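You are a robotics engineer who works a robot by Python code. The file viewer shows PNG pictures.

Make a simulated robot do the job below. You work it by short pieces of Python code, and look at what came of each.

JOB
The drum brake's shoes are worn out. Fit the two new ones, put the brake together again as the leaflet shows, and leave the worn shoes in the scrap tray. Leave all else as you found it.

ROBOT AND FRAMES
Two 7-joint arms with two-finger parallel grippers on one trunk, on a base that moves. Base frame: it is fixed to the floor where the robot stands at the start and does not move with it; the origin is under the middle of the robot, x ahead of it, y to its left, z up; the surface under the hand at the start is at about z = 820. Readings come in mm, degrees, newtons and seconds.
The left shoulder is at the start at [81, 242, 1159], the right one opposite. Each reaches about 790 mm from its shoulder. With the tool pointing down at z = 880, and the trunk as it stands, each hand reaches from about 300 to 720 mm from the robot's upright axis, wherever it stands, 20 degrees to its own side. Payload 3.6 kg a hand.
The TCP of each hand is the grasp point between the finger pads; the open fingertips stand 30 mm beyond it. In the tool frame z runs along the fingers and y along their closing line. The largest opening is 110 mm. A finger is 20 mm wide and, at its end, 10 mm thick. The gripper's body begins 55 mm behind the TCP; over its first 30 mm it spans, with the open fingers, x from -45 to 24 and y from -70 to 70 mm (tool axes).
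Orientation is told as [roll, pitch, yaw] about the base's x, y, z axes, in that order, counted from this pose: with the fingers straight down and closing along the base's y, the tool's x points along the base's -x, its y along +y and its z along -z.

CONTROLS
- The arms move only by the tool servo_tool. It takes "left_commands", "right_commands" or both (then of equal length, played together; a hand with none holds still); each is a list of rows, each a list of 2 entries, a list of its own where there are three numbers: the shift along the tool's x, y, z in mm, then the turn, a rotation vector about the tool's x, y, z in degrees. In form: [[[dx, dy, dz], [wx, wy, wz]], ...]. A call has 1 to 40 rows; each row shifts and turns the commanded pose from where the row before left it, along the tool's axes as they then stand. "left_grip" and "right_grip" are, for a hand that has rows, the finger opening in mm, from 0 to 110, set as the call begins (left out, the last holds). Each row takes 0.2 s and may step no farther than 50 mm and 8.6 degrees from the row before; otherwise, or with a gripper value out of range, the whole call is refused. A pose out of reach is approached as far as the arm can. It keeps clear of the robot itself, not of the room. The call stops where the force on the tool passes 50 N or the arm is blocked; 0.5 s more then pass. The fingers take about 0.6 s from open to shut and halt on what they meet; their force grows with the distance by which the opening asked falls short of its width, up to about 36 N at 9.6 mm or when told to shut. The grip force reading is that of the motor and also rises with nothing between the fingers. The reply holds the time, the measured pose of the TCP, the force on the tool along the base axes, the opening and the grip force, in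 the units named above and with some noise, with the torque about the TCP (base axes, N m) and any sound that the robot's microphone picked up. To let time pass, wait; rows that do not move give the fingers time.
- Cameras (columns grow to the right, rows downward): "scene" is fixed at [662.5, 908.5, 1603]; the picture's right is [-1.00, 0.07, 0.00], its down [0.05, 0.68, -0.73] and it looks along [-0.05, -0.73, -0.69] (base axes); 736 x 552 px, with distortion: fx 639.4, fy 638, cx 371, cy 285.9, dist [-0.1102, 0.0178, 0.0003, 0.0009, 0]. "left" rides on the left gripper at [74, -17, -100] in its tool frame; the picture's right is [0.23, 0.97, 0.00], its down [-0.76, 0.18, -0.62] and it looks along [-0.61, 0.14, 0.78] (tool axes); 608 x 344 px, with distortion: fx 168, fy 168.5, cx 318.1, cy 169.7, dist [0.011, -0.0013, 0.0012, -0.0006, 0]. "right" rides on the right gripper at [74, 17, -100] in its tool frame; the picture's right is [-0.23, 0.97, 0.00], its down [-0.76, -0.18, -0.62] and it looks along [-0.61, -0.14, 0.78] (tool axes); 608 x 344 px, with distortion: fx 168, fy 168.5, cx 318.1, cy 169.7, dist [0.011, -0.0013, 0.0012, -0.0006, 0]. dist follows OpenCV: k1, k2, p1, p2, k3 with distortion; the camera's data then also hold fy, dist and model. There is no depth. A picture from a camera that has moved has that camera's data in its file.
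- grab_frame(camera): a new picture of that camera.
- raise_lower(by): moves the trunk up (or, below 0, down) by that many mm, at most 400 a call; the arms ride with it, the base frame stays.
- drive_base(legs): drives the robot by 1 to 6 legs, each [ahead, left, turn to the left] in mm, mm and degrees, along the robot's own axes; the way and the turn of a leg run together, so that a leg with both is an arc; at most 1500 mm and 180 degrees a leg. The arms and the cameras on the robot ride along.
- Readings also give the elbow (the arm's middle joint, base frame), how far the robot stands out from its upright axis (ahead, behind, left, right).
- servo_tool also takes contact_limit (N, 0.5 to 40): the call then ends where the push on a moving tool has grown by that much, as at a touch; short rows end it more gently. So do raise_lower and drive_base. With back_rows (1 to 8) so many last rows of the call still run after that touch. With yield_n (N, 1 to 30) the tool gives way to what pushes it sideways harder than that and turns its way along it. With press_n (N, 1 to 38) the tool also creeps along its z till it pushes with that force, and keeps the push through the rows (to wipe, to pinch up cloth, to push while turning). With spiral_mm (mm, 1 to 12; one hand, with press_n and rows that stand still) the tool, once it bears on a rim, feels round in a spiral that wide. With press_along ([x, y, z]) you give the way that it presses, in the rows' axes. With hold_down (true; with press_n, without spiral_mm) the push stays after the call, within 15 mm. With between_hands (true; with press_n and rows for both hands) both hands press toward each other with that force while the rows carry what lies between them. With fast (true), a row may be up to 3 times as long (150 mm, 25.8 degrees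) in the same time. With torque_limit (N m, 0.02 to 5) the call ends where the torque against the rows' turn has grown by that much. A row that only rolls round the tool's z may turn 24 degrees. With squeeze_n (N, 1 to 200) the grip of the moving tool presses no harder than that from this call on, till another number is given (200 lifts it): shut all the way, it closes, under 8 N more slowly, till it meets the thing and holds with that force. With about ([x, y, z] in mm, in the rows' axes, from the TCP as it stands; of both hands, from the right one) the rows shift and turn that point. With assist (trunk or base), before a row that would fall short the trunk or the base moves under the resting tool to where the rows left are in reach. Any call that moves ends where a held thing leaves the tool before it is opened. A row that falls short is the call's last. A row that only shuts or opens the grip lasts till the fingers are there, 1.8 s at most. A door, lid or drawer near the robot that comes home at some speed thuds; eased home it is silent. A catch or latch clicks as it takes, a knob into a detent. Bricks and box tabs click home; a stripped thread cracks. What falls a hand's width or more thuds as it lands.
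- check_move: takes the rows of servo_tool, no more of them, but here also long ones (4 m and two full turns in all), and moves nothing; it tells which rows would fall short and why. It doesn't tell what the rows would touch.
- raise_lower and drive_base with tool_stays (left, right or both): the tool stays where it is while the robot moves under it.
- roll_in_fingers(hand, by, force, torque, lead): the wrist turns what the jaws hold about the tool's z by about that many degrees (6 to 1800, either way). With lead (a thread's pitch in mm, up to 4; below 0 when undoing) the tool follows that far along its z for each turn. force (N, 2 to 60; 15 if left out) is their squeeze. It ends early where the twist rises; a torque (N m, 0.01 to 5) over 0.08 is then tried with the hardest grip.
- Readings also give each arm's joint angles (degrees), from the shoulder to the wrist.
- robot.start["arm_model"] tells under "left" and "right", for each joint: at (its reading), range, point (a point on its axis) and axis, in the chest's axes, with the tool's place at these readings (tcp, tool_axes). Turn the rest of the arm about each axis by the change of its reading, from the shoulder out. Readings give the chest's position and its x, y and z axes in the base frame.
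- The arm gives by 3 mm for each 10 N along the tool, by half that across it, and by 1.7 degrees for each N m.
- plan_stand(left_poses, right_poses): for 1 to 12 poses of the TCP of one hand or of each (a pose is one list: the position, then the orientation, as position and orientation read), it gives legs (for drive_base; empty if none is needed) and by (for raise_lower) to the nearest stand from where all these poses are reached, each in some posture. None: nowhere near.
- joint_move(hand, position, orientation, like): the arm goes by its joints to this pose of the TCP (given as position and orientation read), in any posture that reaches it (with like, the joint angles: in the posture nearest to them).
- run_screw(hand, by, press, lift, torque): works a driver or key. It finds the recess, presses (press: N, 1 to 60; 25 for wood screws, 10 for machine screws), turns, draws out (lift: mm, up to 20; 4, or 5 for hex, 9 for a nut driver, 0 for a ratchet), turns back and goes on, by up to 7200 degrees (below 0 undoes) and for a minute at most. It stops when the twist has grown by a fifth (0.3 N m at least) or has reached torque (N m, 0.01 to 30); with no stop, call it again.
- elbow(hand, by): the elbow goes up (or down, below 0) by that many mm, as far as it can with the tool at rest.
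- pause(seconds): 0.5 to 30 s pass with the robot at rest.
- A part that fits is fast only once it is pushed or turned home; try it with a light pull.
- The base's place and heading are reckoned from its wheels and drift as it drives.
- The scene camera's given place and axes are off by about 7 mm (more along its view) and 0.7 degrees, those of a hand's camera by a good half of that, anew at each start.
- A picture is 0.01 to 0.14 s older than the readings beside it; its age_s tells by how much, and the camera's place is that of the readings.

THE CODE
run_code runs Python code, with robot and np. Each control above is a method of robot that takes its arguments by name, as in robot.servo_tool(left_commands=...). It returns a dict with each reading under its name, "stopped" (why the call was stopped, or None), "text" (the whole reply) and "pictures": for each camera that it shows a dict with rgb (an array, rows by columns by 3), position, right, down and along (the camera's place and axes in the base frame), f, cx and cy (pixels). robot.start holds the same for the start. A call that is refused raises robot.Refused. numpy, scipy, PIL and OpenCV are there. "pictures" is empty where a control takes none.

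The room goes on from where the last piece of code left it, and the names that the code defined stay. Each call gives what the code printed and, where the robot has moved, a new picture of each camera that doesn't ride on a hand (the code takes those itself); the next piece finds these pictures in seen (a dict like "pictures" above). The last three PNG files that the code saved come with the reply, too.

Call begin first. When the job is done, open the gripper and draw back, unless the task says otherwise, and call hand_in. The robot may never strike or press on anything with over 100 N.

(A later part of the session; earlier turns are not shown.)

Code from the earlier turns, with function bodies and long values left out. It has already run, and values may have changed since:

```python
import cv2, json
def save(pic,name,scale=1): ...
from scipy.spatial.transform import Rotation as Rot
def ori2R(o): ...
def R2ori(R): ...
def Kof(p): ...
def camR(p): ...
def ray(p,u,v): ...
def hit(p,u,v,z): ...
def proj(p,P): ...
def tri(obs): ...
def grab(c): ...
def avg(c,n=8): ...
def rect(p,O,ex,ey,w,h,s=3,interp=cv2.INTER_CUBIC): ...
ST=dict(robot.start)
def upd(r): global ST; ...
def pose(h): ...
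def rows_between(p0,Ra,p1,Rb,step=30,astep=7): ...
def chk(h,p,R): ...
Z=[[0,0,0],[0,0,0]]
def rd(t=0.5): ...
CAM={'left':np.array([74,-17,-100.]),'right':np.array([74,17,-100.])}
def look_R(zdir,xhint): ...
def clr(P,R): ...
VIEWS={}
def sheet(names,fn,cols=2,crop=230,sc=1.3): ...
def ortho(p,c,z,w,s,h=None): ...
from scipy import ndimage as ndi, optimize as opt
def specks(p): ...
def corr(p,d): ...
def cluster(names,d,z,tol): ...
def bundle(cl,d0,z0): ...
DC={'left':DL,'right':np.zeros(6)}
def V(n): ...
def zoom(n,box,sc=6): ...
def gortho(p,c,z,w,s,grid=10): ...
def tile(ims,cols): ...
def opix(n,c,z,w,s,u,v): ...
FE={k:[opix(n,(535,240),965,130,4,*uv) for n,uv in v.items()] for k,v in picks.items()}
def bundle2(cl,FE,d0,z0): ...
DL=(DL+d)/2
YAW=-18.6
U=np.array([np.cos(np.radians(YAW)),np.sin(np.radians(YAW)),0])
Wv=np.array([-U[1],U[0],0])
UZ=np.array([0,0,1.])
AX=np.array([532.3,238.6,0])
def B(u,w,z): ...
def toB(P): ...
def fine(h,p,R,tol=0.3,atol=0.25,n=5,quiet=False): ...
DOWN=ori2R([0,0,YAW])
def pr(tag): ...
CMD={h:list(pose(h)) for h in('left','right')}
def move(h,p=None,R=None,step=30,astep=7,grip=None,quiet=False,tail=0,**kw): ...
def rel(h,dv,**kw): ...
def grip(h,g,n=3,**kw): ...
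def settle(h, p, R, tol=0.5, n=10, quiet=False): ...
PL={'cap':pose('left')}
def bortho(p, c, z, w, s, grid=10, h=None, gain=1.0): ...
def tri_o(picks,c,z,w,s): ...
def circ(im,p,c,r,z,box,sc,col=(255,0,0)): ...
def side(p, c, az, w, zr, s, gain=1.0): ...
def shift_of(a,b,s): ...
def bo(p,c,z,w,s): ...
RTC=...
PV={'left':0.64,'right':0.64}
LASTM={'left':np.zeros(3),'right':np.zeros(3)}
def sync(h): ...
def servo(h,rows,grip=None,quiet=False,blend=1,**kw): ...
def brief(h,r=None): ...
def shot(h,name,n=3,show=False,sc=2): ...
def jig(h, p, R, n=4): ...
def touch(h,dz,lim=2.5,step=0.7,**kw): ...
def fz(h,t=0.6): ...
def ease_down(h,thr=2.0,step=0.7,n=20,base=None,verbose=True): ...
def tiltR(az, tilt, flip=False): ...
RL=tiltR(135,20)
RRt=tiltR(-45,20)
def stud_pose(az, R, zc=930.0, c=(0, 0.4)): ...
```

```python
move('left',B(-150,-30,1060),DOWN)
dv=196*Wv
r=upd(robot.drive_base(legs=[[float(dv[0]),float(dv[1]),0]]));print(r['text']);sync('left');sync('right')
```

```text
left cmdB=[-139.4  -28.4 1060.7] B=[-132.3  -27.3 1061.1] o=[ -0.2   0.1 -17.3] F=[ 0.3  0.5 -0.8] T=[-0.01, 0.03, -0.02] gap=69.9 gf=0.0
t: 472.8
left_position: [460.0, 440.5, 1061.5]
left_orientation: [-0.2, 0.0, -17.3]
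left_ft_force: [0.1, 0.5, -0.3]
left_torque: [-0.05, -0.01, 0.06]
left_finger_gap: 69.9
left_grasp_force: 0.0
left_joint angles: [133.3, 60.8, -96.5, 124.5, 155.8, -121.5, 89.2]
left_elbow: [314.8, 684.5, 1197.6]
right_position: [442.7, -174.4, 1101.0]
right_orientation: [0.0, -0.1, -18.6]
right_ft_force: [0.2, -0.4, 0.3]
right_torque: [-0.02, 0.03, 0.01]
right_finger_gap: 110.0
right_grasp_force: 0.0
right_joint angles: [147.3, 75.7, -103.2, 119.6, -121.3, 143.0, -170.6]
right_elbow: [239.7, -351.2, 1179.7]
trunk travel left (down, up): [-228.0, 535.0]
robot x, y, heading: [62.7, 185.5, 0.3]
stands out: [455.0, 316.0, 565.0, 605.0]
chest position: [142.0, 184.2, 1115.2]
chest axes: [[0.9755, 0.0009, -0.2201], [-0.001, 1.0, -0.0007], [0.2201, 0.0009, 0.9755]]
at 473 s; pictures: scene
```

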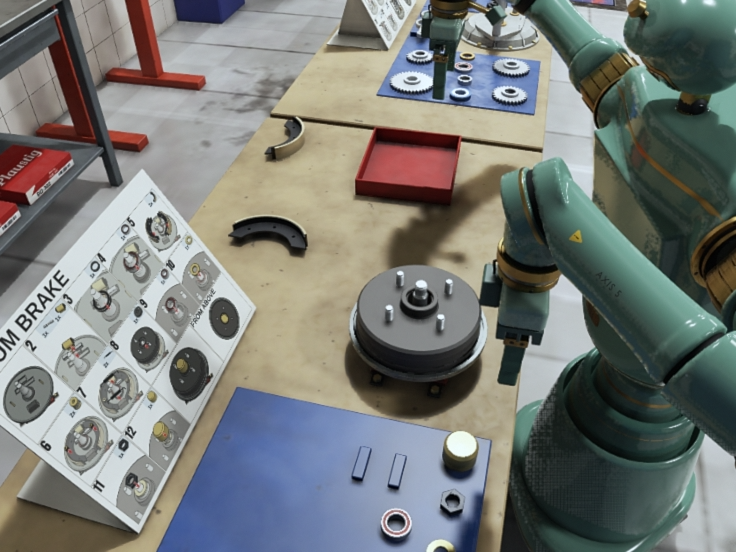

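```python
PLB={k:toB(v[0]) for k,v in PL.items()};print(PLB)
_servo=servo
def servo(h,rows,grip=None,quiet=False,blend=1,**kw):
    r=_servo(h,rows,grip,quiet,blend,**kw)
    if any('out of reach' in k for k in r) and np.linalg.norm(pose(h)[0]-CMD[h][0])>3: sync(h)
    return r
# better poses for the early views: mean of the two noisy readings
for n,p in VIEWS.items():
    if 'tcp' not in p:
        Rt=camR(p)@RTC['left'].T;m=(p['position']-Rt@CAM['left']+p['tp'])/2
        p['raw']=p['position'].copy();p['tcp']=m;p['Rt']=Rt;p['position']=m+Rt@CAM['left']
OLD=['m1','m2']+[f'c{i}' for i in range(1,10)]+['a1','a3','a4','n1','n2','n3','n4','r1','w1','w2','w6','b0','d0','d1','u1']
for tol in (4,3):
    cl=cluster(OLD,DL,820,tol);d,z=bundle(cl,DL,820)
d,z=bundle2(cl,FE,d,z)
for n,p,o in [('e1',B(40,130,1040),[0,0,YAW]),('e2',B(30,0,1020),[0,0,YAW]),('e3',B(0,30,1020),[0,10,YAW-60]),('e4',B(30,200,960),[0,5,YAW-30])]:
    if p[2]<1000: move('left',[p[0],p[1],1020],o,quiet=True)
    move('left',p,o);jig('left',p,o,2);shot('left',n)
move('left',B(0,230,1060),[0,0,YAW-30])
```

```text
{'cap': array([-99.02, 190.46, 861.2 ]), 'nut': array([-98.18, 264.93, 857.09]), 'washer': array([-97.98, 335.07, 853.03]), 'bearing': array([-35.03, 311.94, 861.2 ])}
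d [ 3.19  3.8  -3.57  0.21 -0.24  0.06] z 820.4994736956478 rms 0.811217604207334 sd [0.37 0.45 0.37 0.07 0.05 0.04 0.46] 77 438
d [ 3.    3.34 -3.53  0.15 -0.22  0.09] z 820.2902426472996 rms 0.6338581022392763 sd [0.3  0.37 0.29 0.05 0.04 0.03 0.36] 76 411
d [ 2.98  3.33 -3.39  0.16 -0.22  0.08] z 820.1846196273046 rms 0.6275449663385826 sd [0.24 0.34 0.29 0.05 0.04 0.03 0.35]
{'A': array([581.34, 262.28, 938.25]), 'B': array([556.89, 189.91, 938.18]), 'C': array([508.77, 286.96, 938.69]), 'D': array([484.2 , 214.57, 939.23]), 'cap': array([532.87, 238.87, 967.64])}
a1 23 [-0.06 -0.36] [0.67 0.77]
a3 25 [-0.13 -0.18] [0.63 0.55]
a4 8 [-0.28  0.47] [0.79 0.57]
b0 30 [-0.01 -0.04] [0.7  0.52]
c1 30 [-0.04  0.11] [0.81 0.55]
c2 15 [ 0.06 -0.09] [0.43 0.45]
c3 15 [0.09 0.15] [0.61 0.37]
c4 5 [-0.   -0.39] [1.35 0.65]
c5 26 [-0.02 -0.09] [0.55 0.61]
c6 18 [-0.07 -0.02] [0.46 0.94]
c7 13 [-0.13 -0.06] [0.47 0.36]
c8 15 [0.11 0.13] [0.19 0.28]
c9 17 [ 0.22 -0.04] [0.21 0.37]
d0 13 [-0.03  0.13] [0.41 0.36]
d1 6 [0.11 0.36] [0.43 0.24]
m1 23 [0.08 0.09] [0.19 0.57]
m2 35 [0.34 0.22] [0.83 0.69]
n1 15 [-0.2   0.18] [0.8  0.61]
n2 10 [0.04 0.57] [0.16 0.16]
n3 19 [-0.4  -0.29] [0.74 0.72]
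n4 11 [-0.   -0.13] [0.1  0.26]
r1 15 [ 0.08 -0.06] [0.13 0.62]
u1 4 [-0.07 -0.13] [0.28 0.36]
w1 21 [-0.31  0.03] [0.98 0.58]
w2 4 [ 0.55 -0.12] [0.42 0.25]
w6 18 [0.15 0.13] [0.29 0.23]
left cmdB=[  40.5  129.7 1039.5] B=[  41.   129.4 1039.1] o=[  0.1   0.4 -18.7] F=[ 1.  -0.1 -0.8] T=[0.02, -0.01, 0.01] gap=69.9 gf=0.0
left cmdB=[  40.1  129.9 1039.7] B=[  40.2  129.8 1038.8] o=[  0.    0.2 -18.6] F=[-0.8  0.5 -0.6] T=[0.01, 0.01, -0.02] gap=69.9 gf=0.1
left cmdB=[  30.1   -0.1 1020. ] B=[  30.5   -0.5 1020.2] o=[  0.    0.2 -18.6] F=[-0.2 -0.1 -0.7] T=[0.01, -0.02, -0.01] gap=69.9 gf=0.2
left cmdB=[  30.1   -0.  1020. ] B=[  30.3   -0.1 1019.9] o=[  0.3  -0.2 -18.6] F=[ 0.6  0.4 -0.1] T=[0.01, 0.02, 0.01] gap=69.9 gf=0.1
left cmdB=[   0.1   30.1 1020. ] B=[   0.5   30.8 1019.9] o=[  0.    9.7 -78.9] F=[ 0.8  0.8 -0.2] T=[0.03, 0.0, -0.01] gap=69.9 gf=0.0
left cmdB=[   0.    29.9 1019.9] B=[   0.4   29.2 1019.2] o=[  0.    9.7 -78.5] F=[ 0.4 -0.5  0.1] T=[0.0, -0.03, -0.02] gap=69.9 gf=0.2
left cmdB=[ 30.1 200.  959.9] B=[ 30.9 200.2 959.5] o=[  0.    5.3 -48.5] F=[-1.3 -0.4  0.5] T=[0.0, 0.01, -0.04] gap=69.9 gf=0.1
left cmdB=[ 29.9 199.9 960. ] B=[ 28.8 199.  960.4] o=[  0.    5.3 -48.5] F=[-0.1  0.1 -0.3] T=[-0.01, -0.03, 0.01] gap=69.9 gf=0.0
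left cmdB=[  -0.   230.  1060.1] B=[  -0.3  229.9 1060.4] o=[  0.2  -0.2 -48.5] F=[ 0.3 -0.5  0.7] T=[0.01, 0.01, 0.0] gap=69.9 gf=0.2
at 489 s; pictures: scene
```

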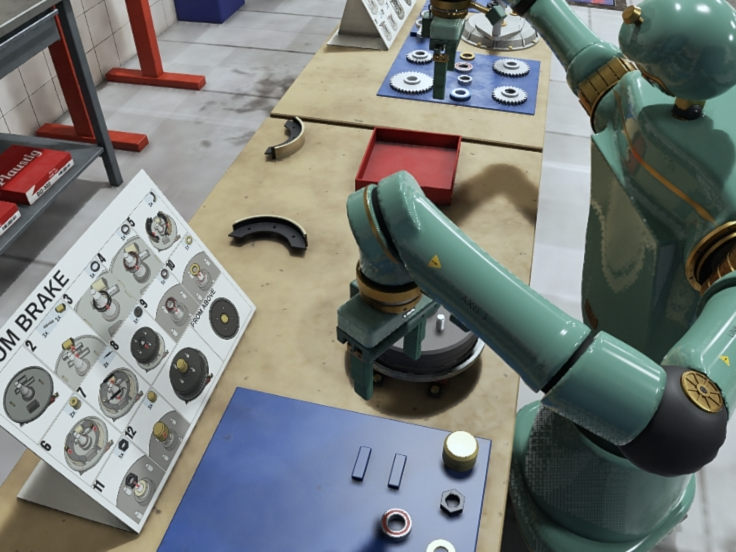

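```python
for n,p,o in [('f1',B(60,-220,1020),[0,0,YAW]),('f2',B(60,-80,1030),[0,0,YAW]),('f3',B(30,0,1020),[0,10,YAW+40]),('f4',B(0,-30,1030),[0,0,YAW+90]),('f5',B(20,-120,1010),[0,-15,YAW+110]),('f6',B(20,-220,950),[0,0,YAW+60])]:
    if p[2]<1000: move('right',[p[0],p[1],1020],o,quiet=True)
    r=move('right',p,o)
    if r['stopped']:break
    jig('right',p,o,2);shot('right',n);print(ST['right_joint angles'])
sheet(['e1','e2','e3','e4','f1','f2','f3','f4','f5','f6'],'sheet.png')
```

```text
right cmdB=[  59.1 -221.2 1019.6] B=[  58.3 -222.3 1019.2] o=[ -0.1  -0.1 -18.6] F=[ 0.2 -0.9  0.3] T=[0.01, 0.0, -0.01] gap=110.0 gf=0.1
right cmdB=[  59.9 -220.2 1020.1] B=[  59.6 -220.7 1020.4] o=[  0.   -0.1 -18.6] F=[-0.1  0.   0.6] T=[0.02, 0.04, 0.01] gap=110.0 gf=0.1
[122.9, 43.5, -93.0, 114.1, -111.0, 115.0, -128.8]
right cmdB=[  59.6  -80.  1029.9] B=[  58.3  -80.  1029.5] o=[ -0.4  -0.1 -18.5] F=[-1.1 -1.  -0.4] T=[0.02, -0.02, 0.0] gap=110.0 gf=0.0
right cmdB=[  59.9  -80.1 1030.1] B=[  59.7  -80.8 1030.7] o=[ -0.1  -0.2 -18.5] F=[-1.3  0.   0.9] T=[0.0, -0.04, -0.02] gap=110.0 gf=0.1
[121.6, 17.5, -92.3, 91.2, -110.0, 113.8, -125.2]
right cmdB=[  30.    -0.2 1020.1] B=[  30.1   -1.5 1020.9] o=[ 0.3  9.9 21.7] F=[-0.3 -0.5  0.4] T=[-0.03, 0.01, 0.03] gap=110.0 gf=0.0
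right cmdB=[  30.    0. 1020.] B=[  30.1    0.3 1020.3] o=[-0.1 10.1 21.3] F=[0.3 0.7 0.6] T=[0.01, -0.01, -0.03] gap=110.0 gf=0.3
[122.8, -2.7, -100.8, 67.0, -98.7, 116.1, -172.6]
SHORT ['row 1 (row 1: joint 7 at its end (1 is at the shoulder); short by 4.0 mm and 5.0 degrees)'] cmd [ 522.73  210.17 1030.  ] meas [ 559.3  228.5 1021.1]
right cmdB=[   0.  -30. 1030.] B=[  28.8   -1.  1021.1] o=[ 0.5  9.9 22.5] F=[0.  0.5 0.9] T=[-0.01, 0.05, 0.0] gap=110.0 gf=0.1 |right hand out of reach, approached as far as the arm can: row 1 (row 1: joint 7 at its end (1 is at the shoulder); short by 4.0 mm and 5.0 degrees)
SHORT ['row 1 (row 1: joint 7 at its end (1 is at the shoulder); short by 5.0 mm and 6.0 degrees)'] cmd [ 522.73  210.17 1032.  ] meas [ 559.4  227.4 1020.5]
SHORT ['row 1 (row 1: joint 7 at its end (1 is at the shoulder); short by 5.0 mm and 6.0 degrees)'] cmd [ 522.73  210.17 1030.  ] meas [ 557.8  226.5 1021.5]
right cmdB=[   0.  -30. 1030.] B=[  28.    -3.3 1021.5] o=[ 0.4  8.9 23.7] F=[-0.9  0.4  1.1] T=[-0.01, 0.0, -0.01] gap=110.0 gf=0.0 |right hand out of reach, approached as far as the arm can: row 1 (row 1: joint 7 at its end (1 is at the shoulder); short by 5.0 mm and 6.0 degrees)
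[127.9, -2.8, -108.8, 69.4, -86.9, 106.9, -172.3]
SHORT ['row 1 (row 1: joint 7 at its end (1 is at the shoulder); short by 5.0 mm and 4.0 degrees)'] cmd [ 512.98  118.49 1010.  ] meas [ 555.9  220.9 1020.6]
right cmdB=[  20. -120. 1010.] B=[  28.    -9.2 1020.6] o=[ 1.1  7.3 26.1] F=[-0.4  0.   0.7] T=[0.0, -0.02, -0.01] gap=110.0 gf=0.1 |right hand out of reach, approached as far as the arm can: row 1 (row 1: joint 7 at its end (1 is at the shoulder); short by 5.0 mm and 4.0 degrees)
SHORT ['row 1 (row 1: joint 7 at its end (1 is at the shoulder); short by 4.0 mm and 4.0 degrees)'] cmd [ 512.98  118.49 1012.  ] meas [ 555.1  213.9 1020.8]
SHORT ['row 1 (row 1: joint 7 at its end (1 is at the shoulder); short by 7.0 mm and 5.0 degrees)'] cmd [ 512.98  118.49 1010.  ] meas [ 554.1  210.5 1020.3]
right cmdB=[  20. -120. 1010.] B=[  29.6  -19.7 1020.3] o=[ 2.2  5.  29.7] F=[-0.2  0.7 -0.6] T=[-0.01, 0.02, -0.01] gap=110.0 gf=0.1 |right hand out of reach, approached as far as the arm can: row 1 (row 1: joint 7 at its end (1 is at the shoulder); short by 7.0 mm and 5.0 degrees)
[129.2, 4.2, -102.2, 79.3, -92.1, 106.4, -172.4]
SHORT ['row 6 (row 6: joint 7 at its end (1 is at the shoulder); short by 19.0 mm and 2.0 degrees)'] cmd [ 481.08   23.71 1020.  ] meas [ 498.    67.8 1019.1]
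right cmdB=[  19.7 -219.4  951.2] B=[  19.3 -218.8  952.4] o=[ 0.1  0.2 41.4] F=[-0.5  0.2 -0.4] T=[0.0, -0.01, -0.01] gap=110.0 gf=0.0
right cmdB=[  19.9 -219.7  949.8] B=[  19.8 -219.   949.3] o=[ 0.1  0.2 41.4] F=[0.4 1.  0.7] T=[-0.01, 0.04, 0.04] gap=110.0 gf=0.2
[129.9, 41.6, -112.0, 125.1, -102.4, 90.8, -170.4]
at 512 s; pictures: scene, sheet.png
```

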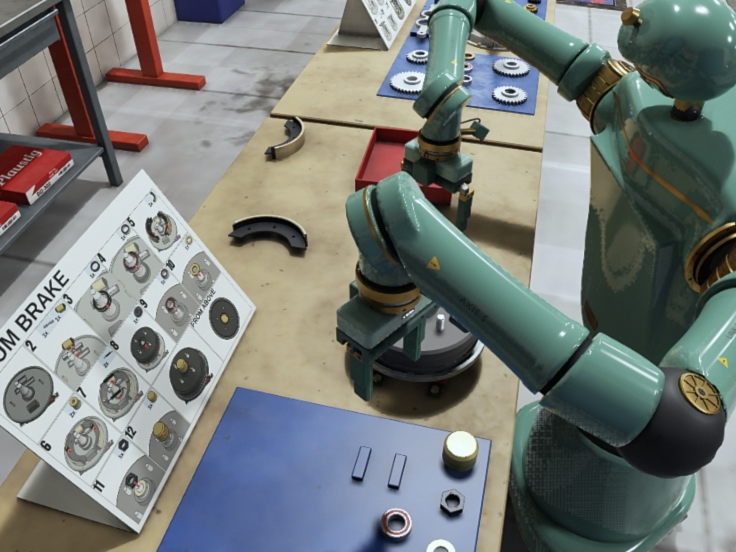

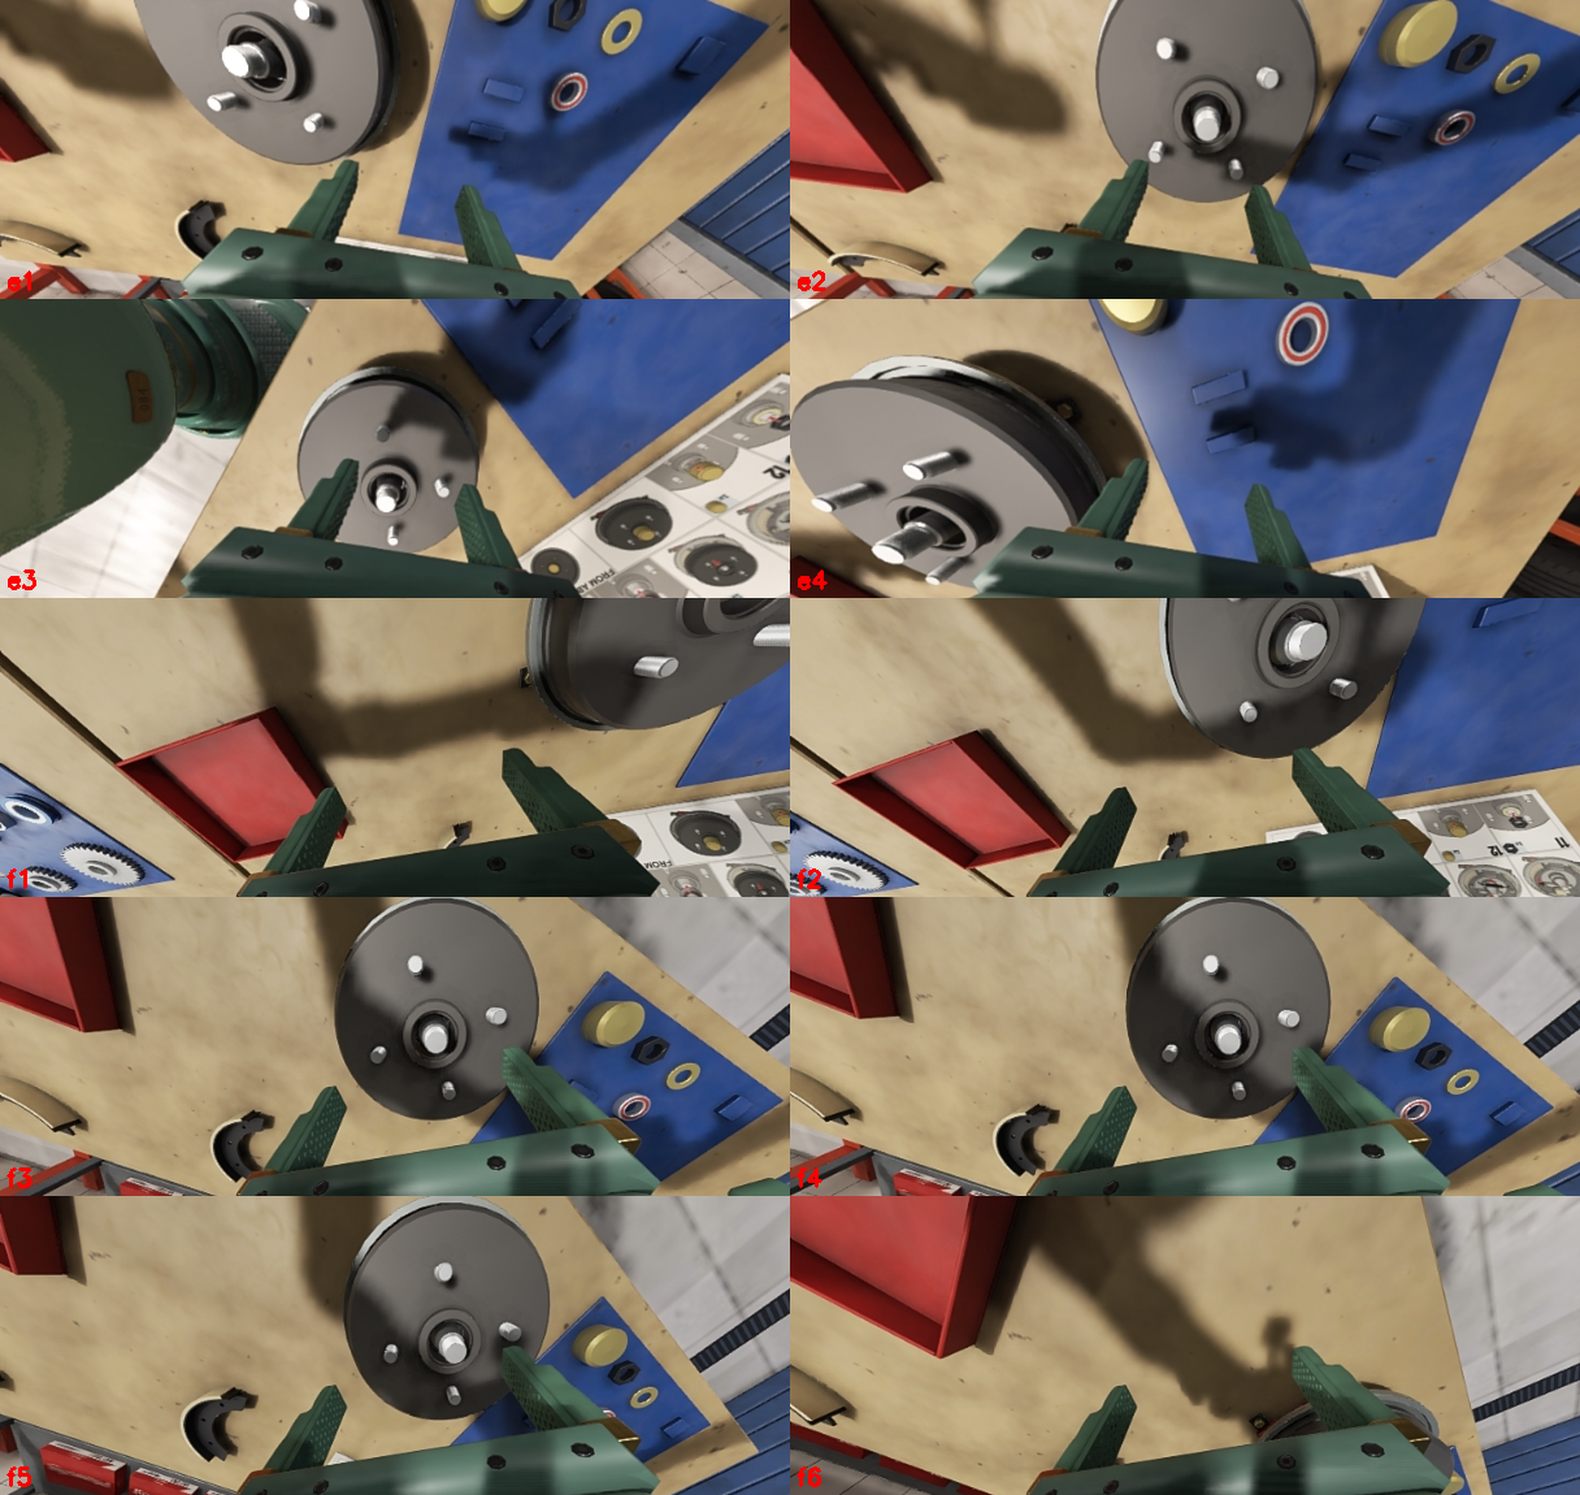

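```python
class Short(Exception):pass
def servo(h,rows,grip=None,quiet=False,blend=1,**kw):
    r=_servo(h,rows,grip,quiet,blend,**kw)
    if any('out of reach' in k for k in r):
        if np.linalg.norm(pose(h)[0]-CMD[h][0])>3: sync(h)
        raise Short()
    return r
DL=d.copy();DC['left']=DL
MAP=np.array([toB(np.mean([hit(V(n),u,v,820.2) for n,u,v,_ in c],0)) for c in cl])
# the axis as the refined camera sees it in the old views
for n in ['d0','b0','a1']: pass
AX_OLD=AX.copy();YAW_OLD=YAW
def setframe(ax,yaw):
    global AX,YAW,U,Wv,DOWN
    AX=np.array([ax[0],ax[1],0.]);YAW=yaw;U=np.array([np.cos(np.radians(YAW)),np.sin(np.radians(YAW)),0]);Wv=np.array([-U[1],U[0],0]);DOWN=ori2R([0,0,YAW])
def register(names,solve_right=False,tols=(8,5,3,2.5)):
    x=np.r_[AX[:2],YAW,DC['right']];sp={n:specks(VIEWS[n]) for n in names}
    def W(x,M):
        c,s=np.cos(np.radians(x[2])),np.sin(np.radians(x[2]));return np.c_[x[0]+c*M[:,0]-s*M[:,1],x[1]+s*M[:,0]+c*M[:,1],M[:,2]]
    def cam(x,n): return corr(VIEWS[n],x[3:] if VIEWS[n]['hand']=='right' else DC['left'])
    for tol in tols:
        Mw=W(x,MAP);obs={}
        for n in names:
            p=cam(x,n);o=[]
            for u,v,_ in sp[n]:
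                P=hit(p,u,v,820.2);dd=np.linalg.norm(Mw-P,axis=1);j=dd.argmin()
                if dd[j]<tol and np.linalg.norm(P-p['position'])<560:o.append((j,u,v))
            if len(o)>1:obs[n]=np.array(o)
        d0=DC['right'].copy()
        def res(x):
            Mw=W(x,MAP);r=[(proj(cam(x,n),Mw[o[:,0].astype(int)])-o[:,1:]).ravel() for n,o in obs.items()]
            pri=np.r_[x[3:6]/3*0.5,x[6:]/0.4*0.5] if solve_right else (x[3:]-d0)*100
            return np.concatenate(r+[pri])
        s=opt.least_squares(res,x,loss='soft_l1',f_scale=0.4);x=s.x
        print(tol,x,'rms',np.sqrt(np.mean(s.fun**2)).round(2),{n:len(o) for n,o in obs.items()})
    print('sd',np.sqrt(np.diag(np.linalg.inv(s.jac.T@s.jac)*np.var(s.fun))))
    return x
x=register(['e1','e2','e3','e4'])
setframe(x[:2],x[2])
x=register(['e1','e2','e3','e4','f1','f2','f3','f4','f5','f6'],True,(10,6,4,3))
setframe(x[:2],x[2]);DC['right']=x[3:]
save(tile([bortho(V(n),(0,0),938.5,120,4) for n in ['e1','e2','e3','f2','f3','f5']],3),'o.png')
```

```text
8 [532.11 237.19 -18.56   0.     0.     0.     0.     0.     0.  ] rms 1.23 {'e1': 12, 'e2': 15, 'e3': 8}
5 [532.1  237.2  -18.56   0.     0.     0.     0.     0.     0.  ] rms 0.78 {'e1': 12, 'e2': 13, 'e3': 8}
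3 [531.98 237.09 -18.57   0.     0.     0.     0.     0.     0.  ] rms 0.36 {'e1': 11, 'e2': 11, 'e3': 8}
2.5 [531.98 237.09 -18.57   0.     0.     0.     0.     0.     0.  ] rms 0.36 {'e1': 11, 'e2': 11, 'e3': 8}
sd [0.11 0.16 0.02 0.   0.   0.   0.   0.   0.  ]
10 [532.32 237.15 -18.54  -1.43   2.9   -1.13  -0.01  -0.17  -0.02] rms 1.78 {'e1': 12, 'e2': 19, 'e3': 8, 'e4': 2, 'f1': 11, 'f2': 10, 'f3': 12, 'f4': 13, 'f5': 12, 'f6': 11}
6 [532.23 237.15 -18.54  -1.48   2.71  -1.28  -0.03  -0.17  -0.01] rms 1.03 {'e1': 12, 'e2': 15, 'e3': 8, 'f1': 11, 'f2': 10, 'f3': 12, 'f4': 13, 'f5': 11, 'f6': 10}
4 [532.18 237.05 -18.54  -1.5    2.77  -1.43  -0.02  -0.19  -0.01] rms 0.61 {'e1': 12, 'e2': 11, 'e3': 8, 'f1': 11, 'f2': 9, 'f3': 12, 'f4': 12, 'f5': 10, 'f6': 10}
3 [532.15 237.03 -18.54  -1.67   2.94  -1.3    0.02  -0.16  -0.02] rms 0.35 {'e1': 11, 'e2': 11, 'e3': 8, 'f1': 11, 'f2': 9, 'f3': 10, 'f4': 11, 'f5': 9, 'f6': 9}
sd [0.1  0.14 0.02 0.37 0.45 0.21 0.08 0.04 0.03]
at 512 s; pictures: o.png
```

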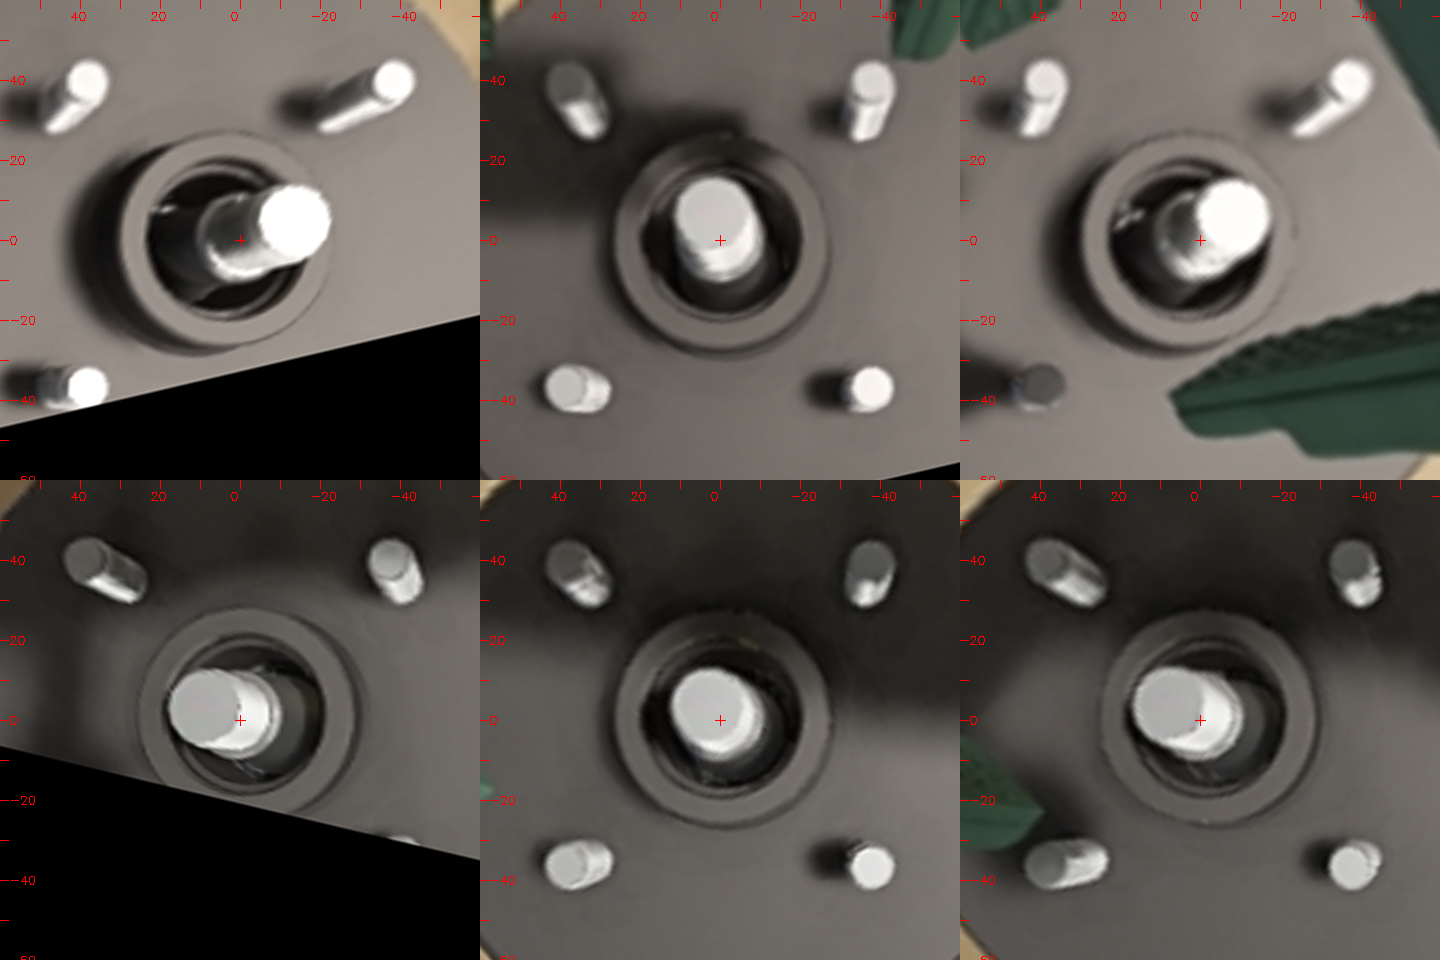

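```python
def rows_n(p0,Ra,p1,Rb,n):
    rv=Rot.from_matrix(Ra.T@Rb).as_rotvec();rows=[];R=Ra.copy();dR=Rot.from_rotvec(rv/n).as_matrix()
    for i in range(n):
        rows.append([(R.T@((p1-p0)/n)).tolist(),np.degrees(rv/n).tolist()]);R=R@dR
    return rows
def chkpath(**paths):
    a={}
    for h,pts in paths.items():
        p0,Ra=CMD[h];rows=[]
        for p,R,n in pts:
            rows+=rows_n(p0,Ra,np.array(p,float),R,n);p0,Ra=np.array(p,float),R
        a[h+'_commands']=rows
    print(robot.check_move(**a)['text'])
RL=tiltR(135,20);RRt=tiltR(-45,20)
def SP(h,c,dz):
    return stud_pose(135,RL,929.5+dz,c) if h=='left' else stud_pose(-45,RRt,929.5+dz,c)
C0=(1.3,0.2);C1=(15,-255)
move('right',B(40,-220,1060),ori2R([0,0,0]),quiet=True)
for y in (-90,-170):
    move('right',B(40,-220,1060),ori2R([0,0,y]),astep=8);print(ST['right_joint angles'])
chkpath(right=[(SP('right',(0,-150),110),RRt,4),(SP('right',C0,110),RRt,3),(SP('right',C0,0),RRt,3),(SP('right',C0,125),RRt,3),(SP('right',C1,125),RRt,5),(SP('right',C1,-50),RRt,4)],
        left=[(SP('left',(0,100),110),RL,4),(SP('left',C0,110),RL,3),(SP('left',C0,0),RL,3),(SP('left',C0,125),RL,3),(SP('left',C1,125),RL,5),(SP('left',C1,-50),RL,4)])
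```

```text
right cmdB=[  39.9 -220.  1059.7] B=[  39.6 -220.2 1058.6] o=[ -0.3  -0.1 -90. ] F=[ 0.5 -0.2  0.1] T=[0.04, 0.01, -0.02] gap=110.0 gf=0.1
[137.6, 41.9, -103.3, 114.5, -97.5, 108.8, -55.5]
right cmdB=[  40.  -220.  1059.8] B=[  40.2 -220.2 1058.6] o=[   0.    0. -170.] F=[-0.1  0.   0.1] T=[0.01, -0.02, 0.02] gap=110.0 gf=0.1
[136.5, 42.2, -101.7, 114.7, -98.8, 109.9, 24.5]
every row is in reach
at 518 s; pictures: scene
```

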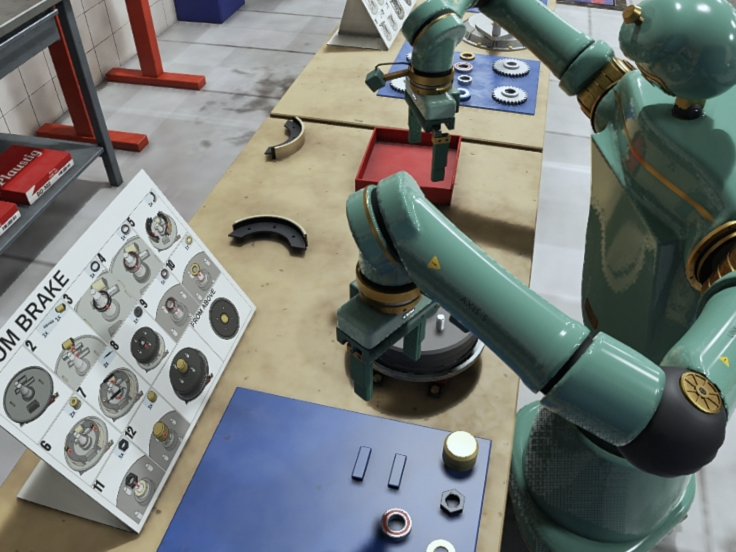

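```python
def move2(pl,pr_,Rl=None,Rr=None,step=20,astep=6,gl=None,gr=None,tail=0,quiet=False,blend=1,**kw):
    T={'left':(np.array(pl,float),CMD['left'][1] if Rl is None else Rl),'right':(np.array(pr_,float),CMD['right'][1] if Rr is None else Rr)}
    n=max(len(rows_between(*CMD[h],*T[h],step,astep)) for h in T)
    assert n+tail<=40,n
    a={h+'_commands':rows_n(*CMD[h],*T[h],n)+[Z]*tail for h in T}
    if gl is not None:a['left_grip']=gl
    if gr is not None:a['right_grip']=gr
    old={h:[CMD[h][0].copy(),CMD[h][1].copy()] for h in T}
    r=upd(robot.servo_tool(**a,**kw));short=any('out of reach' in k for k in r)
    for h in T:
        pm,Rm=pose(h);p,R=T[h]
        if r['stopped'] or short: sync(h)
        else:
            PV[h]+=(0.0015*np.linalg.norm(p-old[h][0]))**2+0.002
            if blend and np.linalg.norm(ST[h+'_ft_force'])<2.5 and np.linalg.norm(pm-LASTM[h])>0.4:
                k=PV[h]/(PV[h]+0.85)
                if np.linalg.norm(pm-p)>3.8:k=max(k,0.6);PV[h]=max(PV[h],1)
                PV[h]*=(1-k);p=p+k*(pm-p);R=R@Rot.from_rotvec(0.25*Rot.from_matrix(R.T@Rm).as_rotvec()).as_matrix()
            CMD[h]=[p,R];LASTM[h]=pm
    if not quiet or r['stopped'] or short: brief('left',r);brief('right',r)
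    if short: raise Short()
    return r
def rel2(dv,**kw): return move2(CMD['left'][0]+dv,CMD['right'][0]+dv,**kw)
move2(SP('left',(0,100),110),SP('right',(0,-150),110),RL,RRt,gl=30,gr=30,quiet=True)
move2(SP('left',C0,110),SP('right',C0,110),RL,RRt,quiet=True)
for dz in (50,48,50,48,46): move2(SP('left',C0,dz),SP('right',C0,dz),RL,RRt,quiet=dz!=46)
print(ST['left_joint angles'],ST['right_joint angles'])
shot('left','g1');shot('right','g2');sheet(['g1','g2'],'sheet.png',cols=1,sc=2,crop=210)
im=bortho(V('f6'),(15,-255),820,420,2,grid=20);cv2.circle(im,(420,420),208,(0,0,255),1)
im2=bortho(V('f1'),(15,-255),820,420,2,grid=20);cv2.circle(im2,(420,420),208,(0,0,255),1);save(np.hstack([im,im2]),'o.png')
```

```text
left cmdB=[-41.7  43.2 994.3] B=[-41.1  42.9 993.9] o=[ -0.1 -20.2 -63.4] F=[ 0.4 -0.6  0. ] T=[0.0, 0.01, 0.02] gap=30.1 gf=0.1
right cmdB=[ 44.5 -42.8 994.4] B=[ 45.6 -42.4 995.6] o=[ -0.2 -20.3 116.5] F=[ 0.1 -0.3  0.1] T=[-0.01, -0.01, -0.03] gap=30.5 gf=0.0
[99.8, 43.7, -72.2, 124.9, 122.7, -102.4, 49.6] [114.8, 19.8, -93.6, 89.2, -91.2, 91.7, 103.8]
at 528 s; pictures: scene, sheet.png, o.png
```

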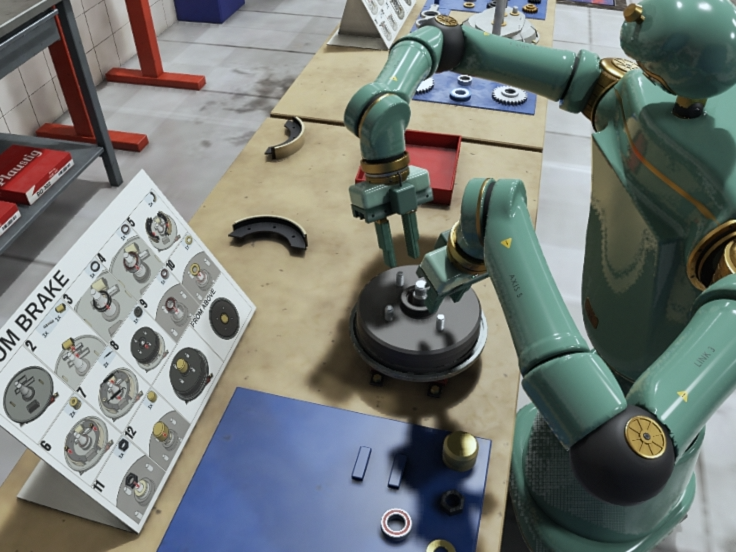

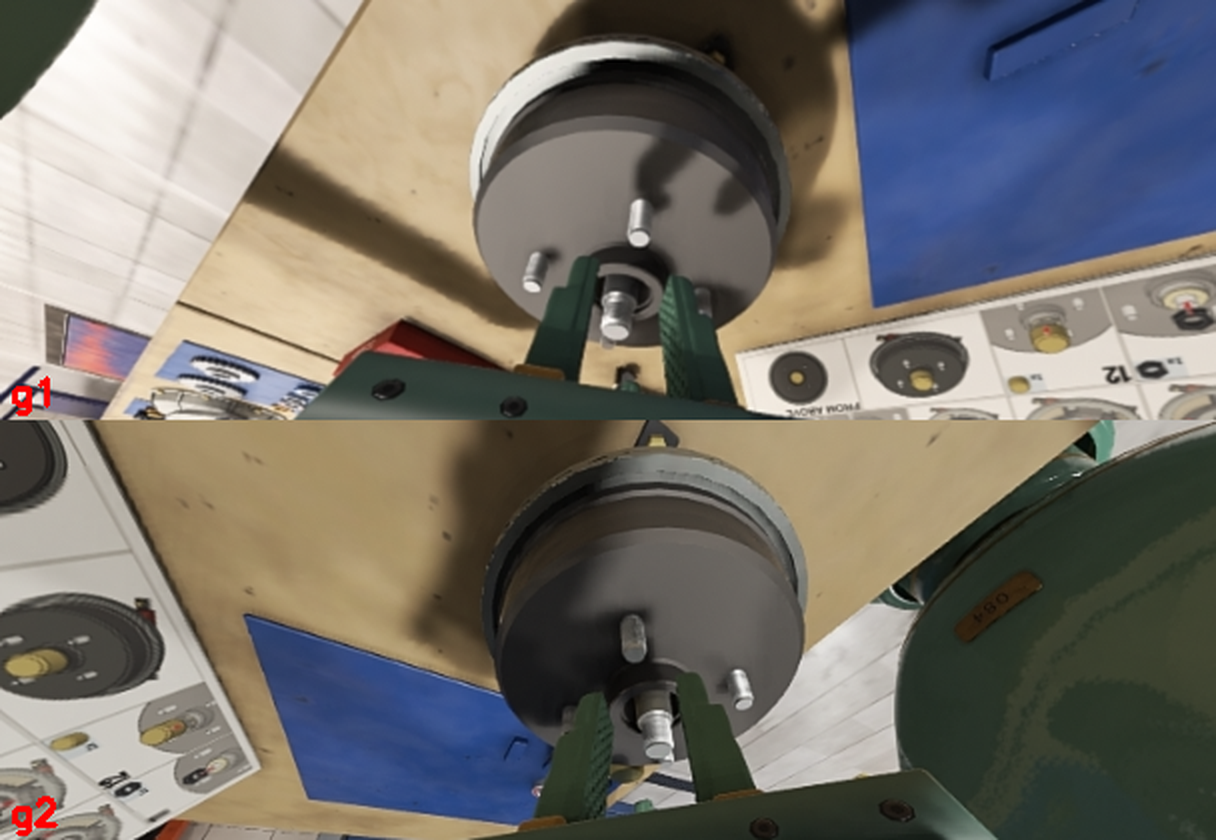

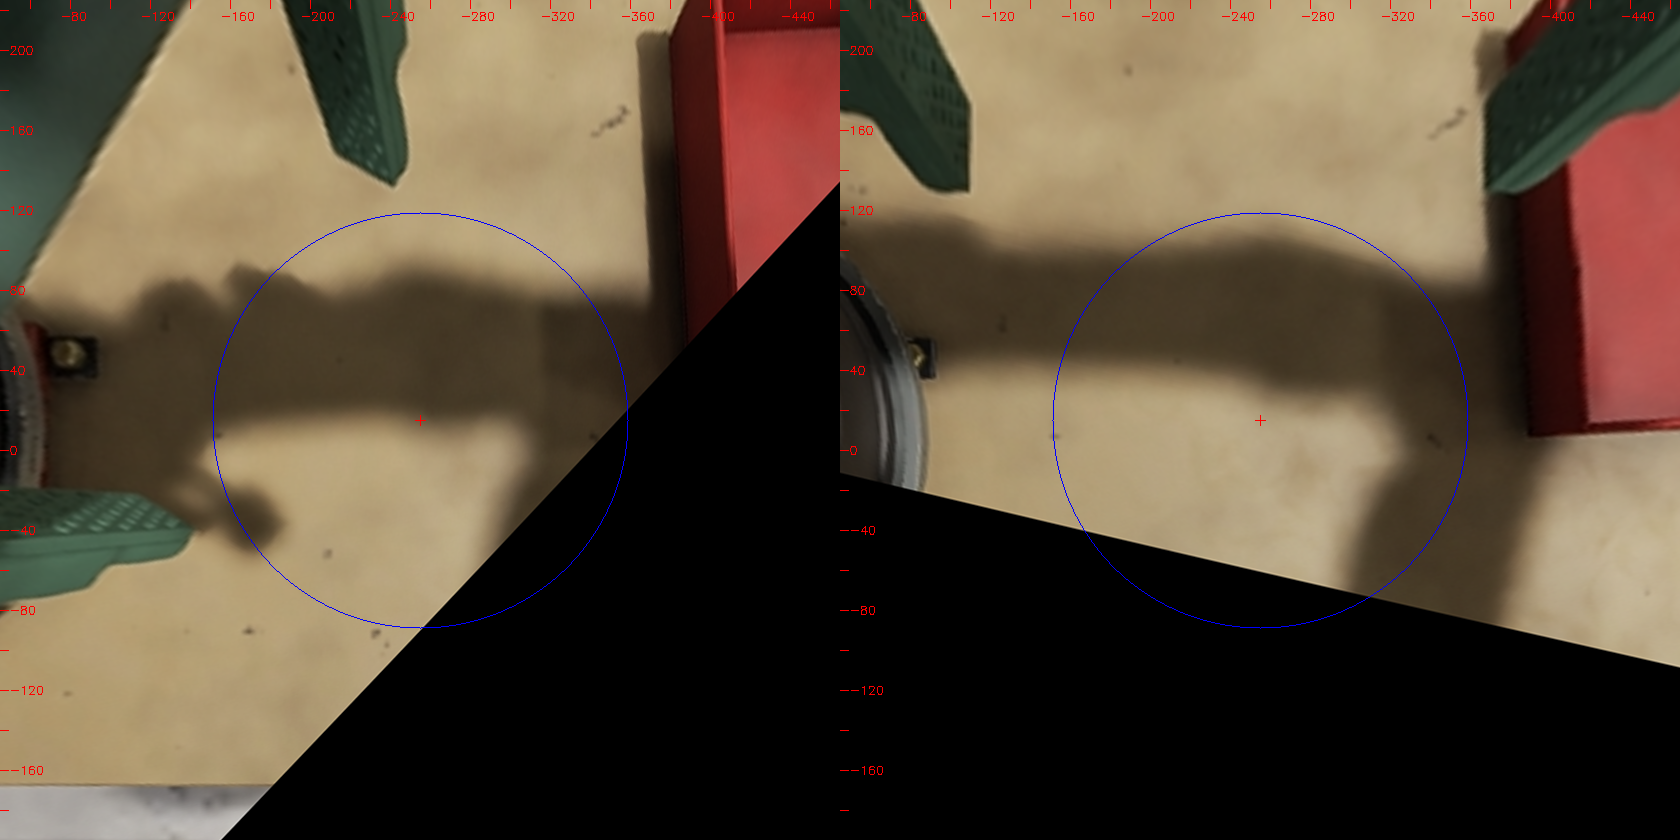

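```python
r=move2(SP('left',C0,0),SP('right',C0,0),RL,RRt,step=3,contact_limit=4,tail=1)
if not r['stopped']:
    rel2(np.zeros(3),gl=0,gr=0,tail=6,blend=0,squeeze_n=200)
    DRUM_G={h:(toB(CMD[h][0]),toB(pose(h)[0])) for h in('left','right')}
    shot('left','g3');shot('right','g4')
    for i in range(6):
        r=rel2(UZ*1.5,tail=2,blend=0,quiet=True)
        print(CMD['left'][0][2].round(1),ST['left_position'][2],r['left_mean force'],ST['right_position'][2],r['right_mean force'],r.get('heard',''))
    shot('left','g5');shot('right','g6')
    sheet(['g3','g4','g5','g6'],'sheet.png',cols=2,sc=1.3,crop=210)
```

```text
left cmdB=[-41.8  43.2 948.3] B=[-42.6  43.2 948.4] o=[ -0.1 -20.2 -63.4] F=[-0.1  0.5 -0.5] T=[0.04, -0.02, 0.0] gap=30.1 gf=0.0
right cmdB=[ 44.3 -42.8 948.3] B=[ 43.7 -42.9 948.6] o=[ -0.2 -20.3 116.5] F=[ 0.5 -0.8 -0.6] T=[-0.02, 0.0, -0.02] gap=30.5 gf=0.1
left cmdB=[-41.8  43.2 948.3] B=[-42.5  43.6 948.9] o=[  0.1 -20.  -63.3] F=[2.6 0.1 1.1] T=[0.02, -0.06, 0.04] gap=11.0 gf=36.0 |left_mean force: [1.67, 0.22, 0.27]
right cmdB=[ 44.3 -42.8 948.3] B=[ 46.4 -42.6 949.1] o=[ -0.2 -20.3 116.9] F=[1.6 1.6 0.1] T=[-0.02, -0.02, -0.07] gap=11.1 gf=36.2 |right_mean force: [0.64, 1.41, 0.12]
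949.8 948.9 [0.51, -0.02, -3.81] 949.1 [0.41, 0.28, -2.43] 
951.3 948.9 [-1.0, -0.74, -7.69] 949.1 [0.59, 1.44, -8.77] 
952.8 947.6 [-1.7, -0.75, -12.46] 949.1 [0.24, 0.69, -12.34] 
954.3 949.3 [-1.64, 0.38, -14.75] 948.2 [1.2, 0.01, -13.93] 
955.8 951.4 [-1.85, 2.12, -14.79] 950.2 [1.41, -2.29, -13.72] 
957.3 952.0 [-1.82, 1.34, -14.11] 952.3 [1.44, -0.67, -15.3]
at 540 s; pictures: scene, sheet.png
```

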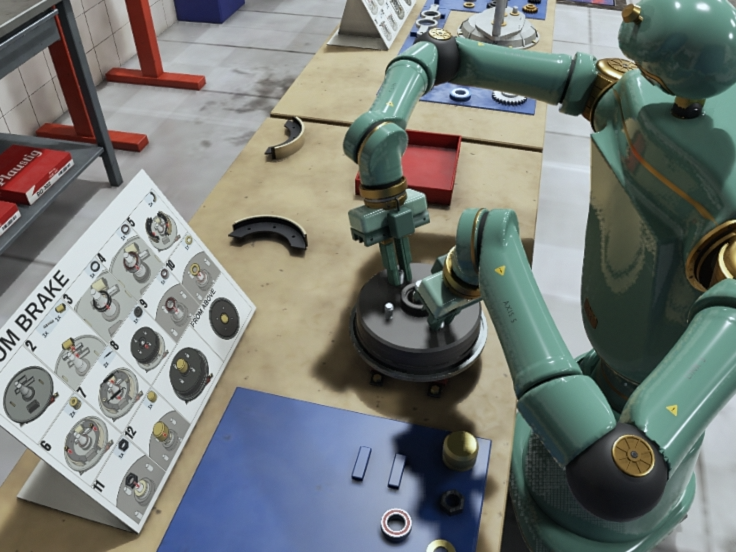

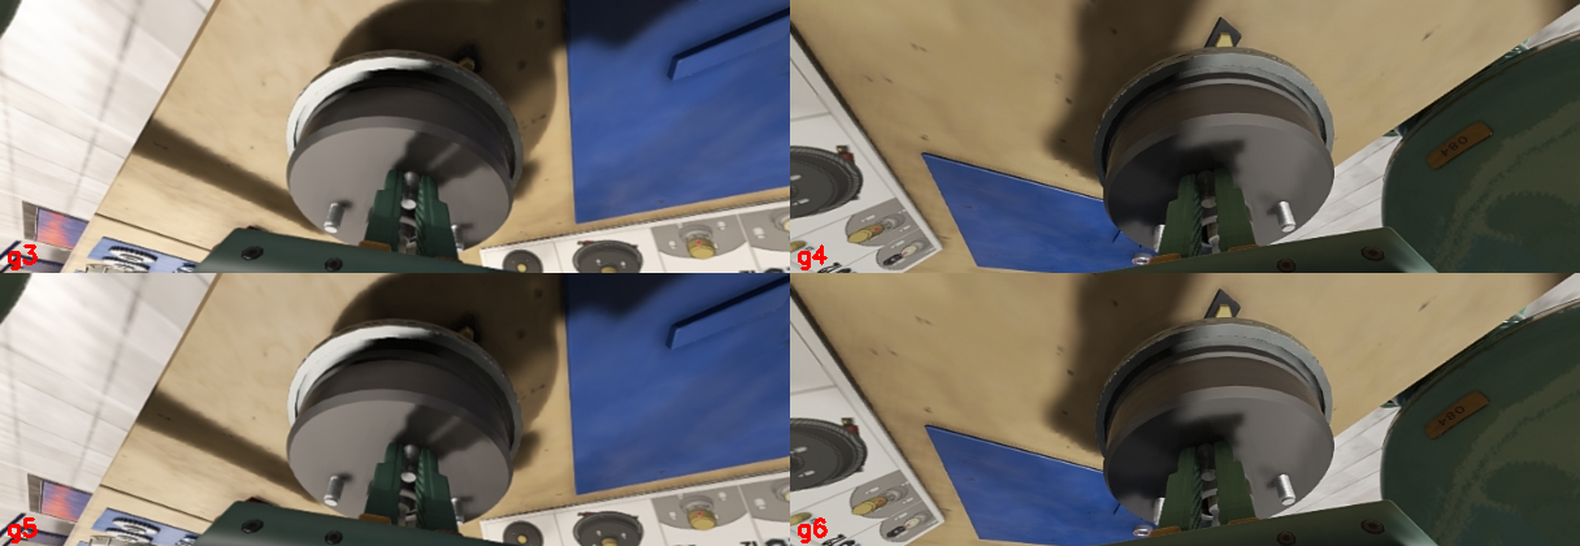

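```python
def slip(a,b,box):
    x0,y0,x1,y1=box
    return shift_of(VIEWS[a]['rgb'][y0:y1,x0:x1],VIEWS[b]['rgb'][y0:y1,x0:x1],1)
for dz in (8,12,20):
    r=rel2(UZ*dz,tail=2,blend=0,quiet=True,step=2,contact_limit=8)
    print(CMD['left'][0][2].round(1),ST['left_position'][2],r.get('left_mean force'),ST['right_position'][2],r.get('right_mean force'),r.get('heard',''))
    if r['stopped']:break
shot('left','g7');shot('right','g8')
print(slip('g3','g7',(245,150,272,182)),slip('g4','g8',(368,150,395,182)))
sheet(['g7','g8'],'sheet.png',cols=1,sc=2,crop=210)
```

```text
965.3 961.4 [-1.17, 1.01, -13.27] 961.4 [1.1, -0.72, -15.91] 
977.3 974.2 [-1.32, 2.66, -14.88] 971.7 [1.07, -2.75, -14.38] 
997.3 991.2 [-0.75, 0.61, -14.56] 992.7 [0.15, -0.03, -14.8] 
[-0.04  0.05] [-0.02 -0.07]
at 547 s; pictures: scene, sheet.png
```

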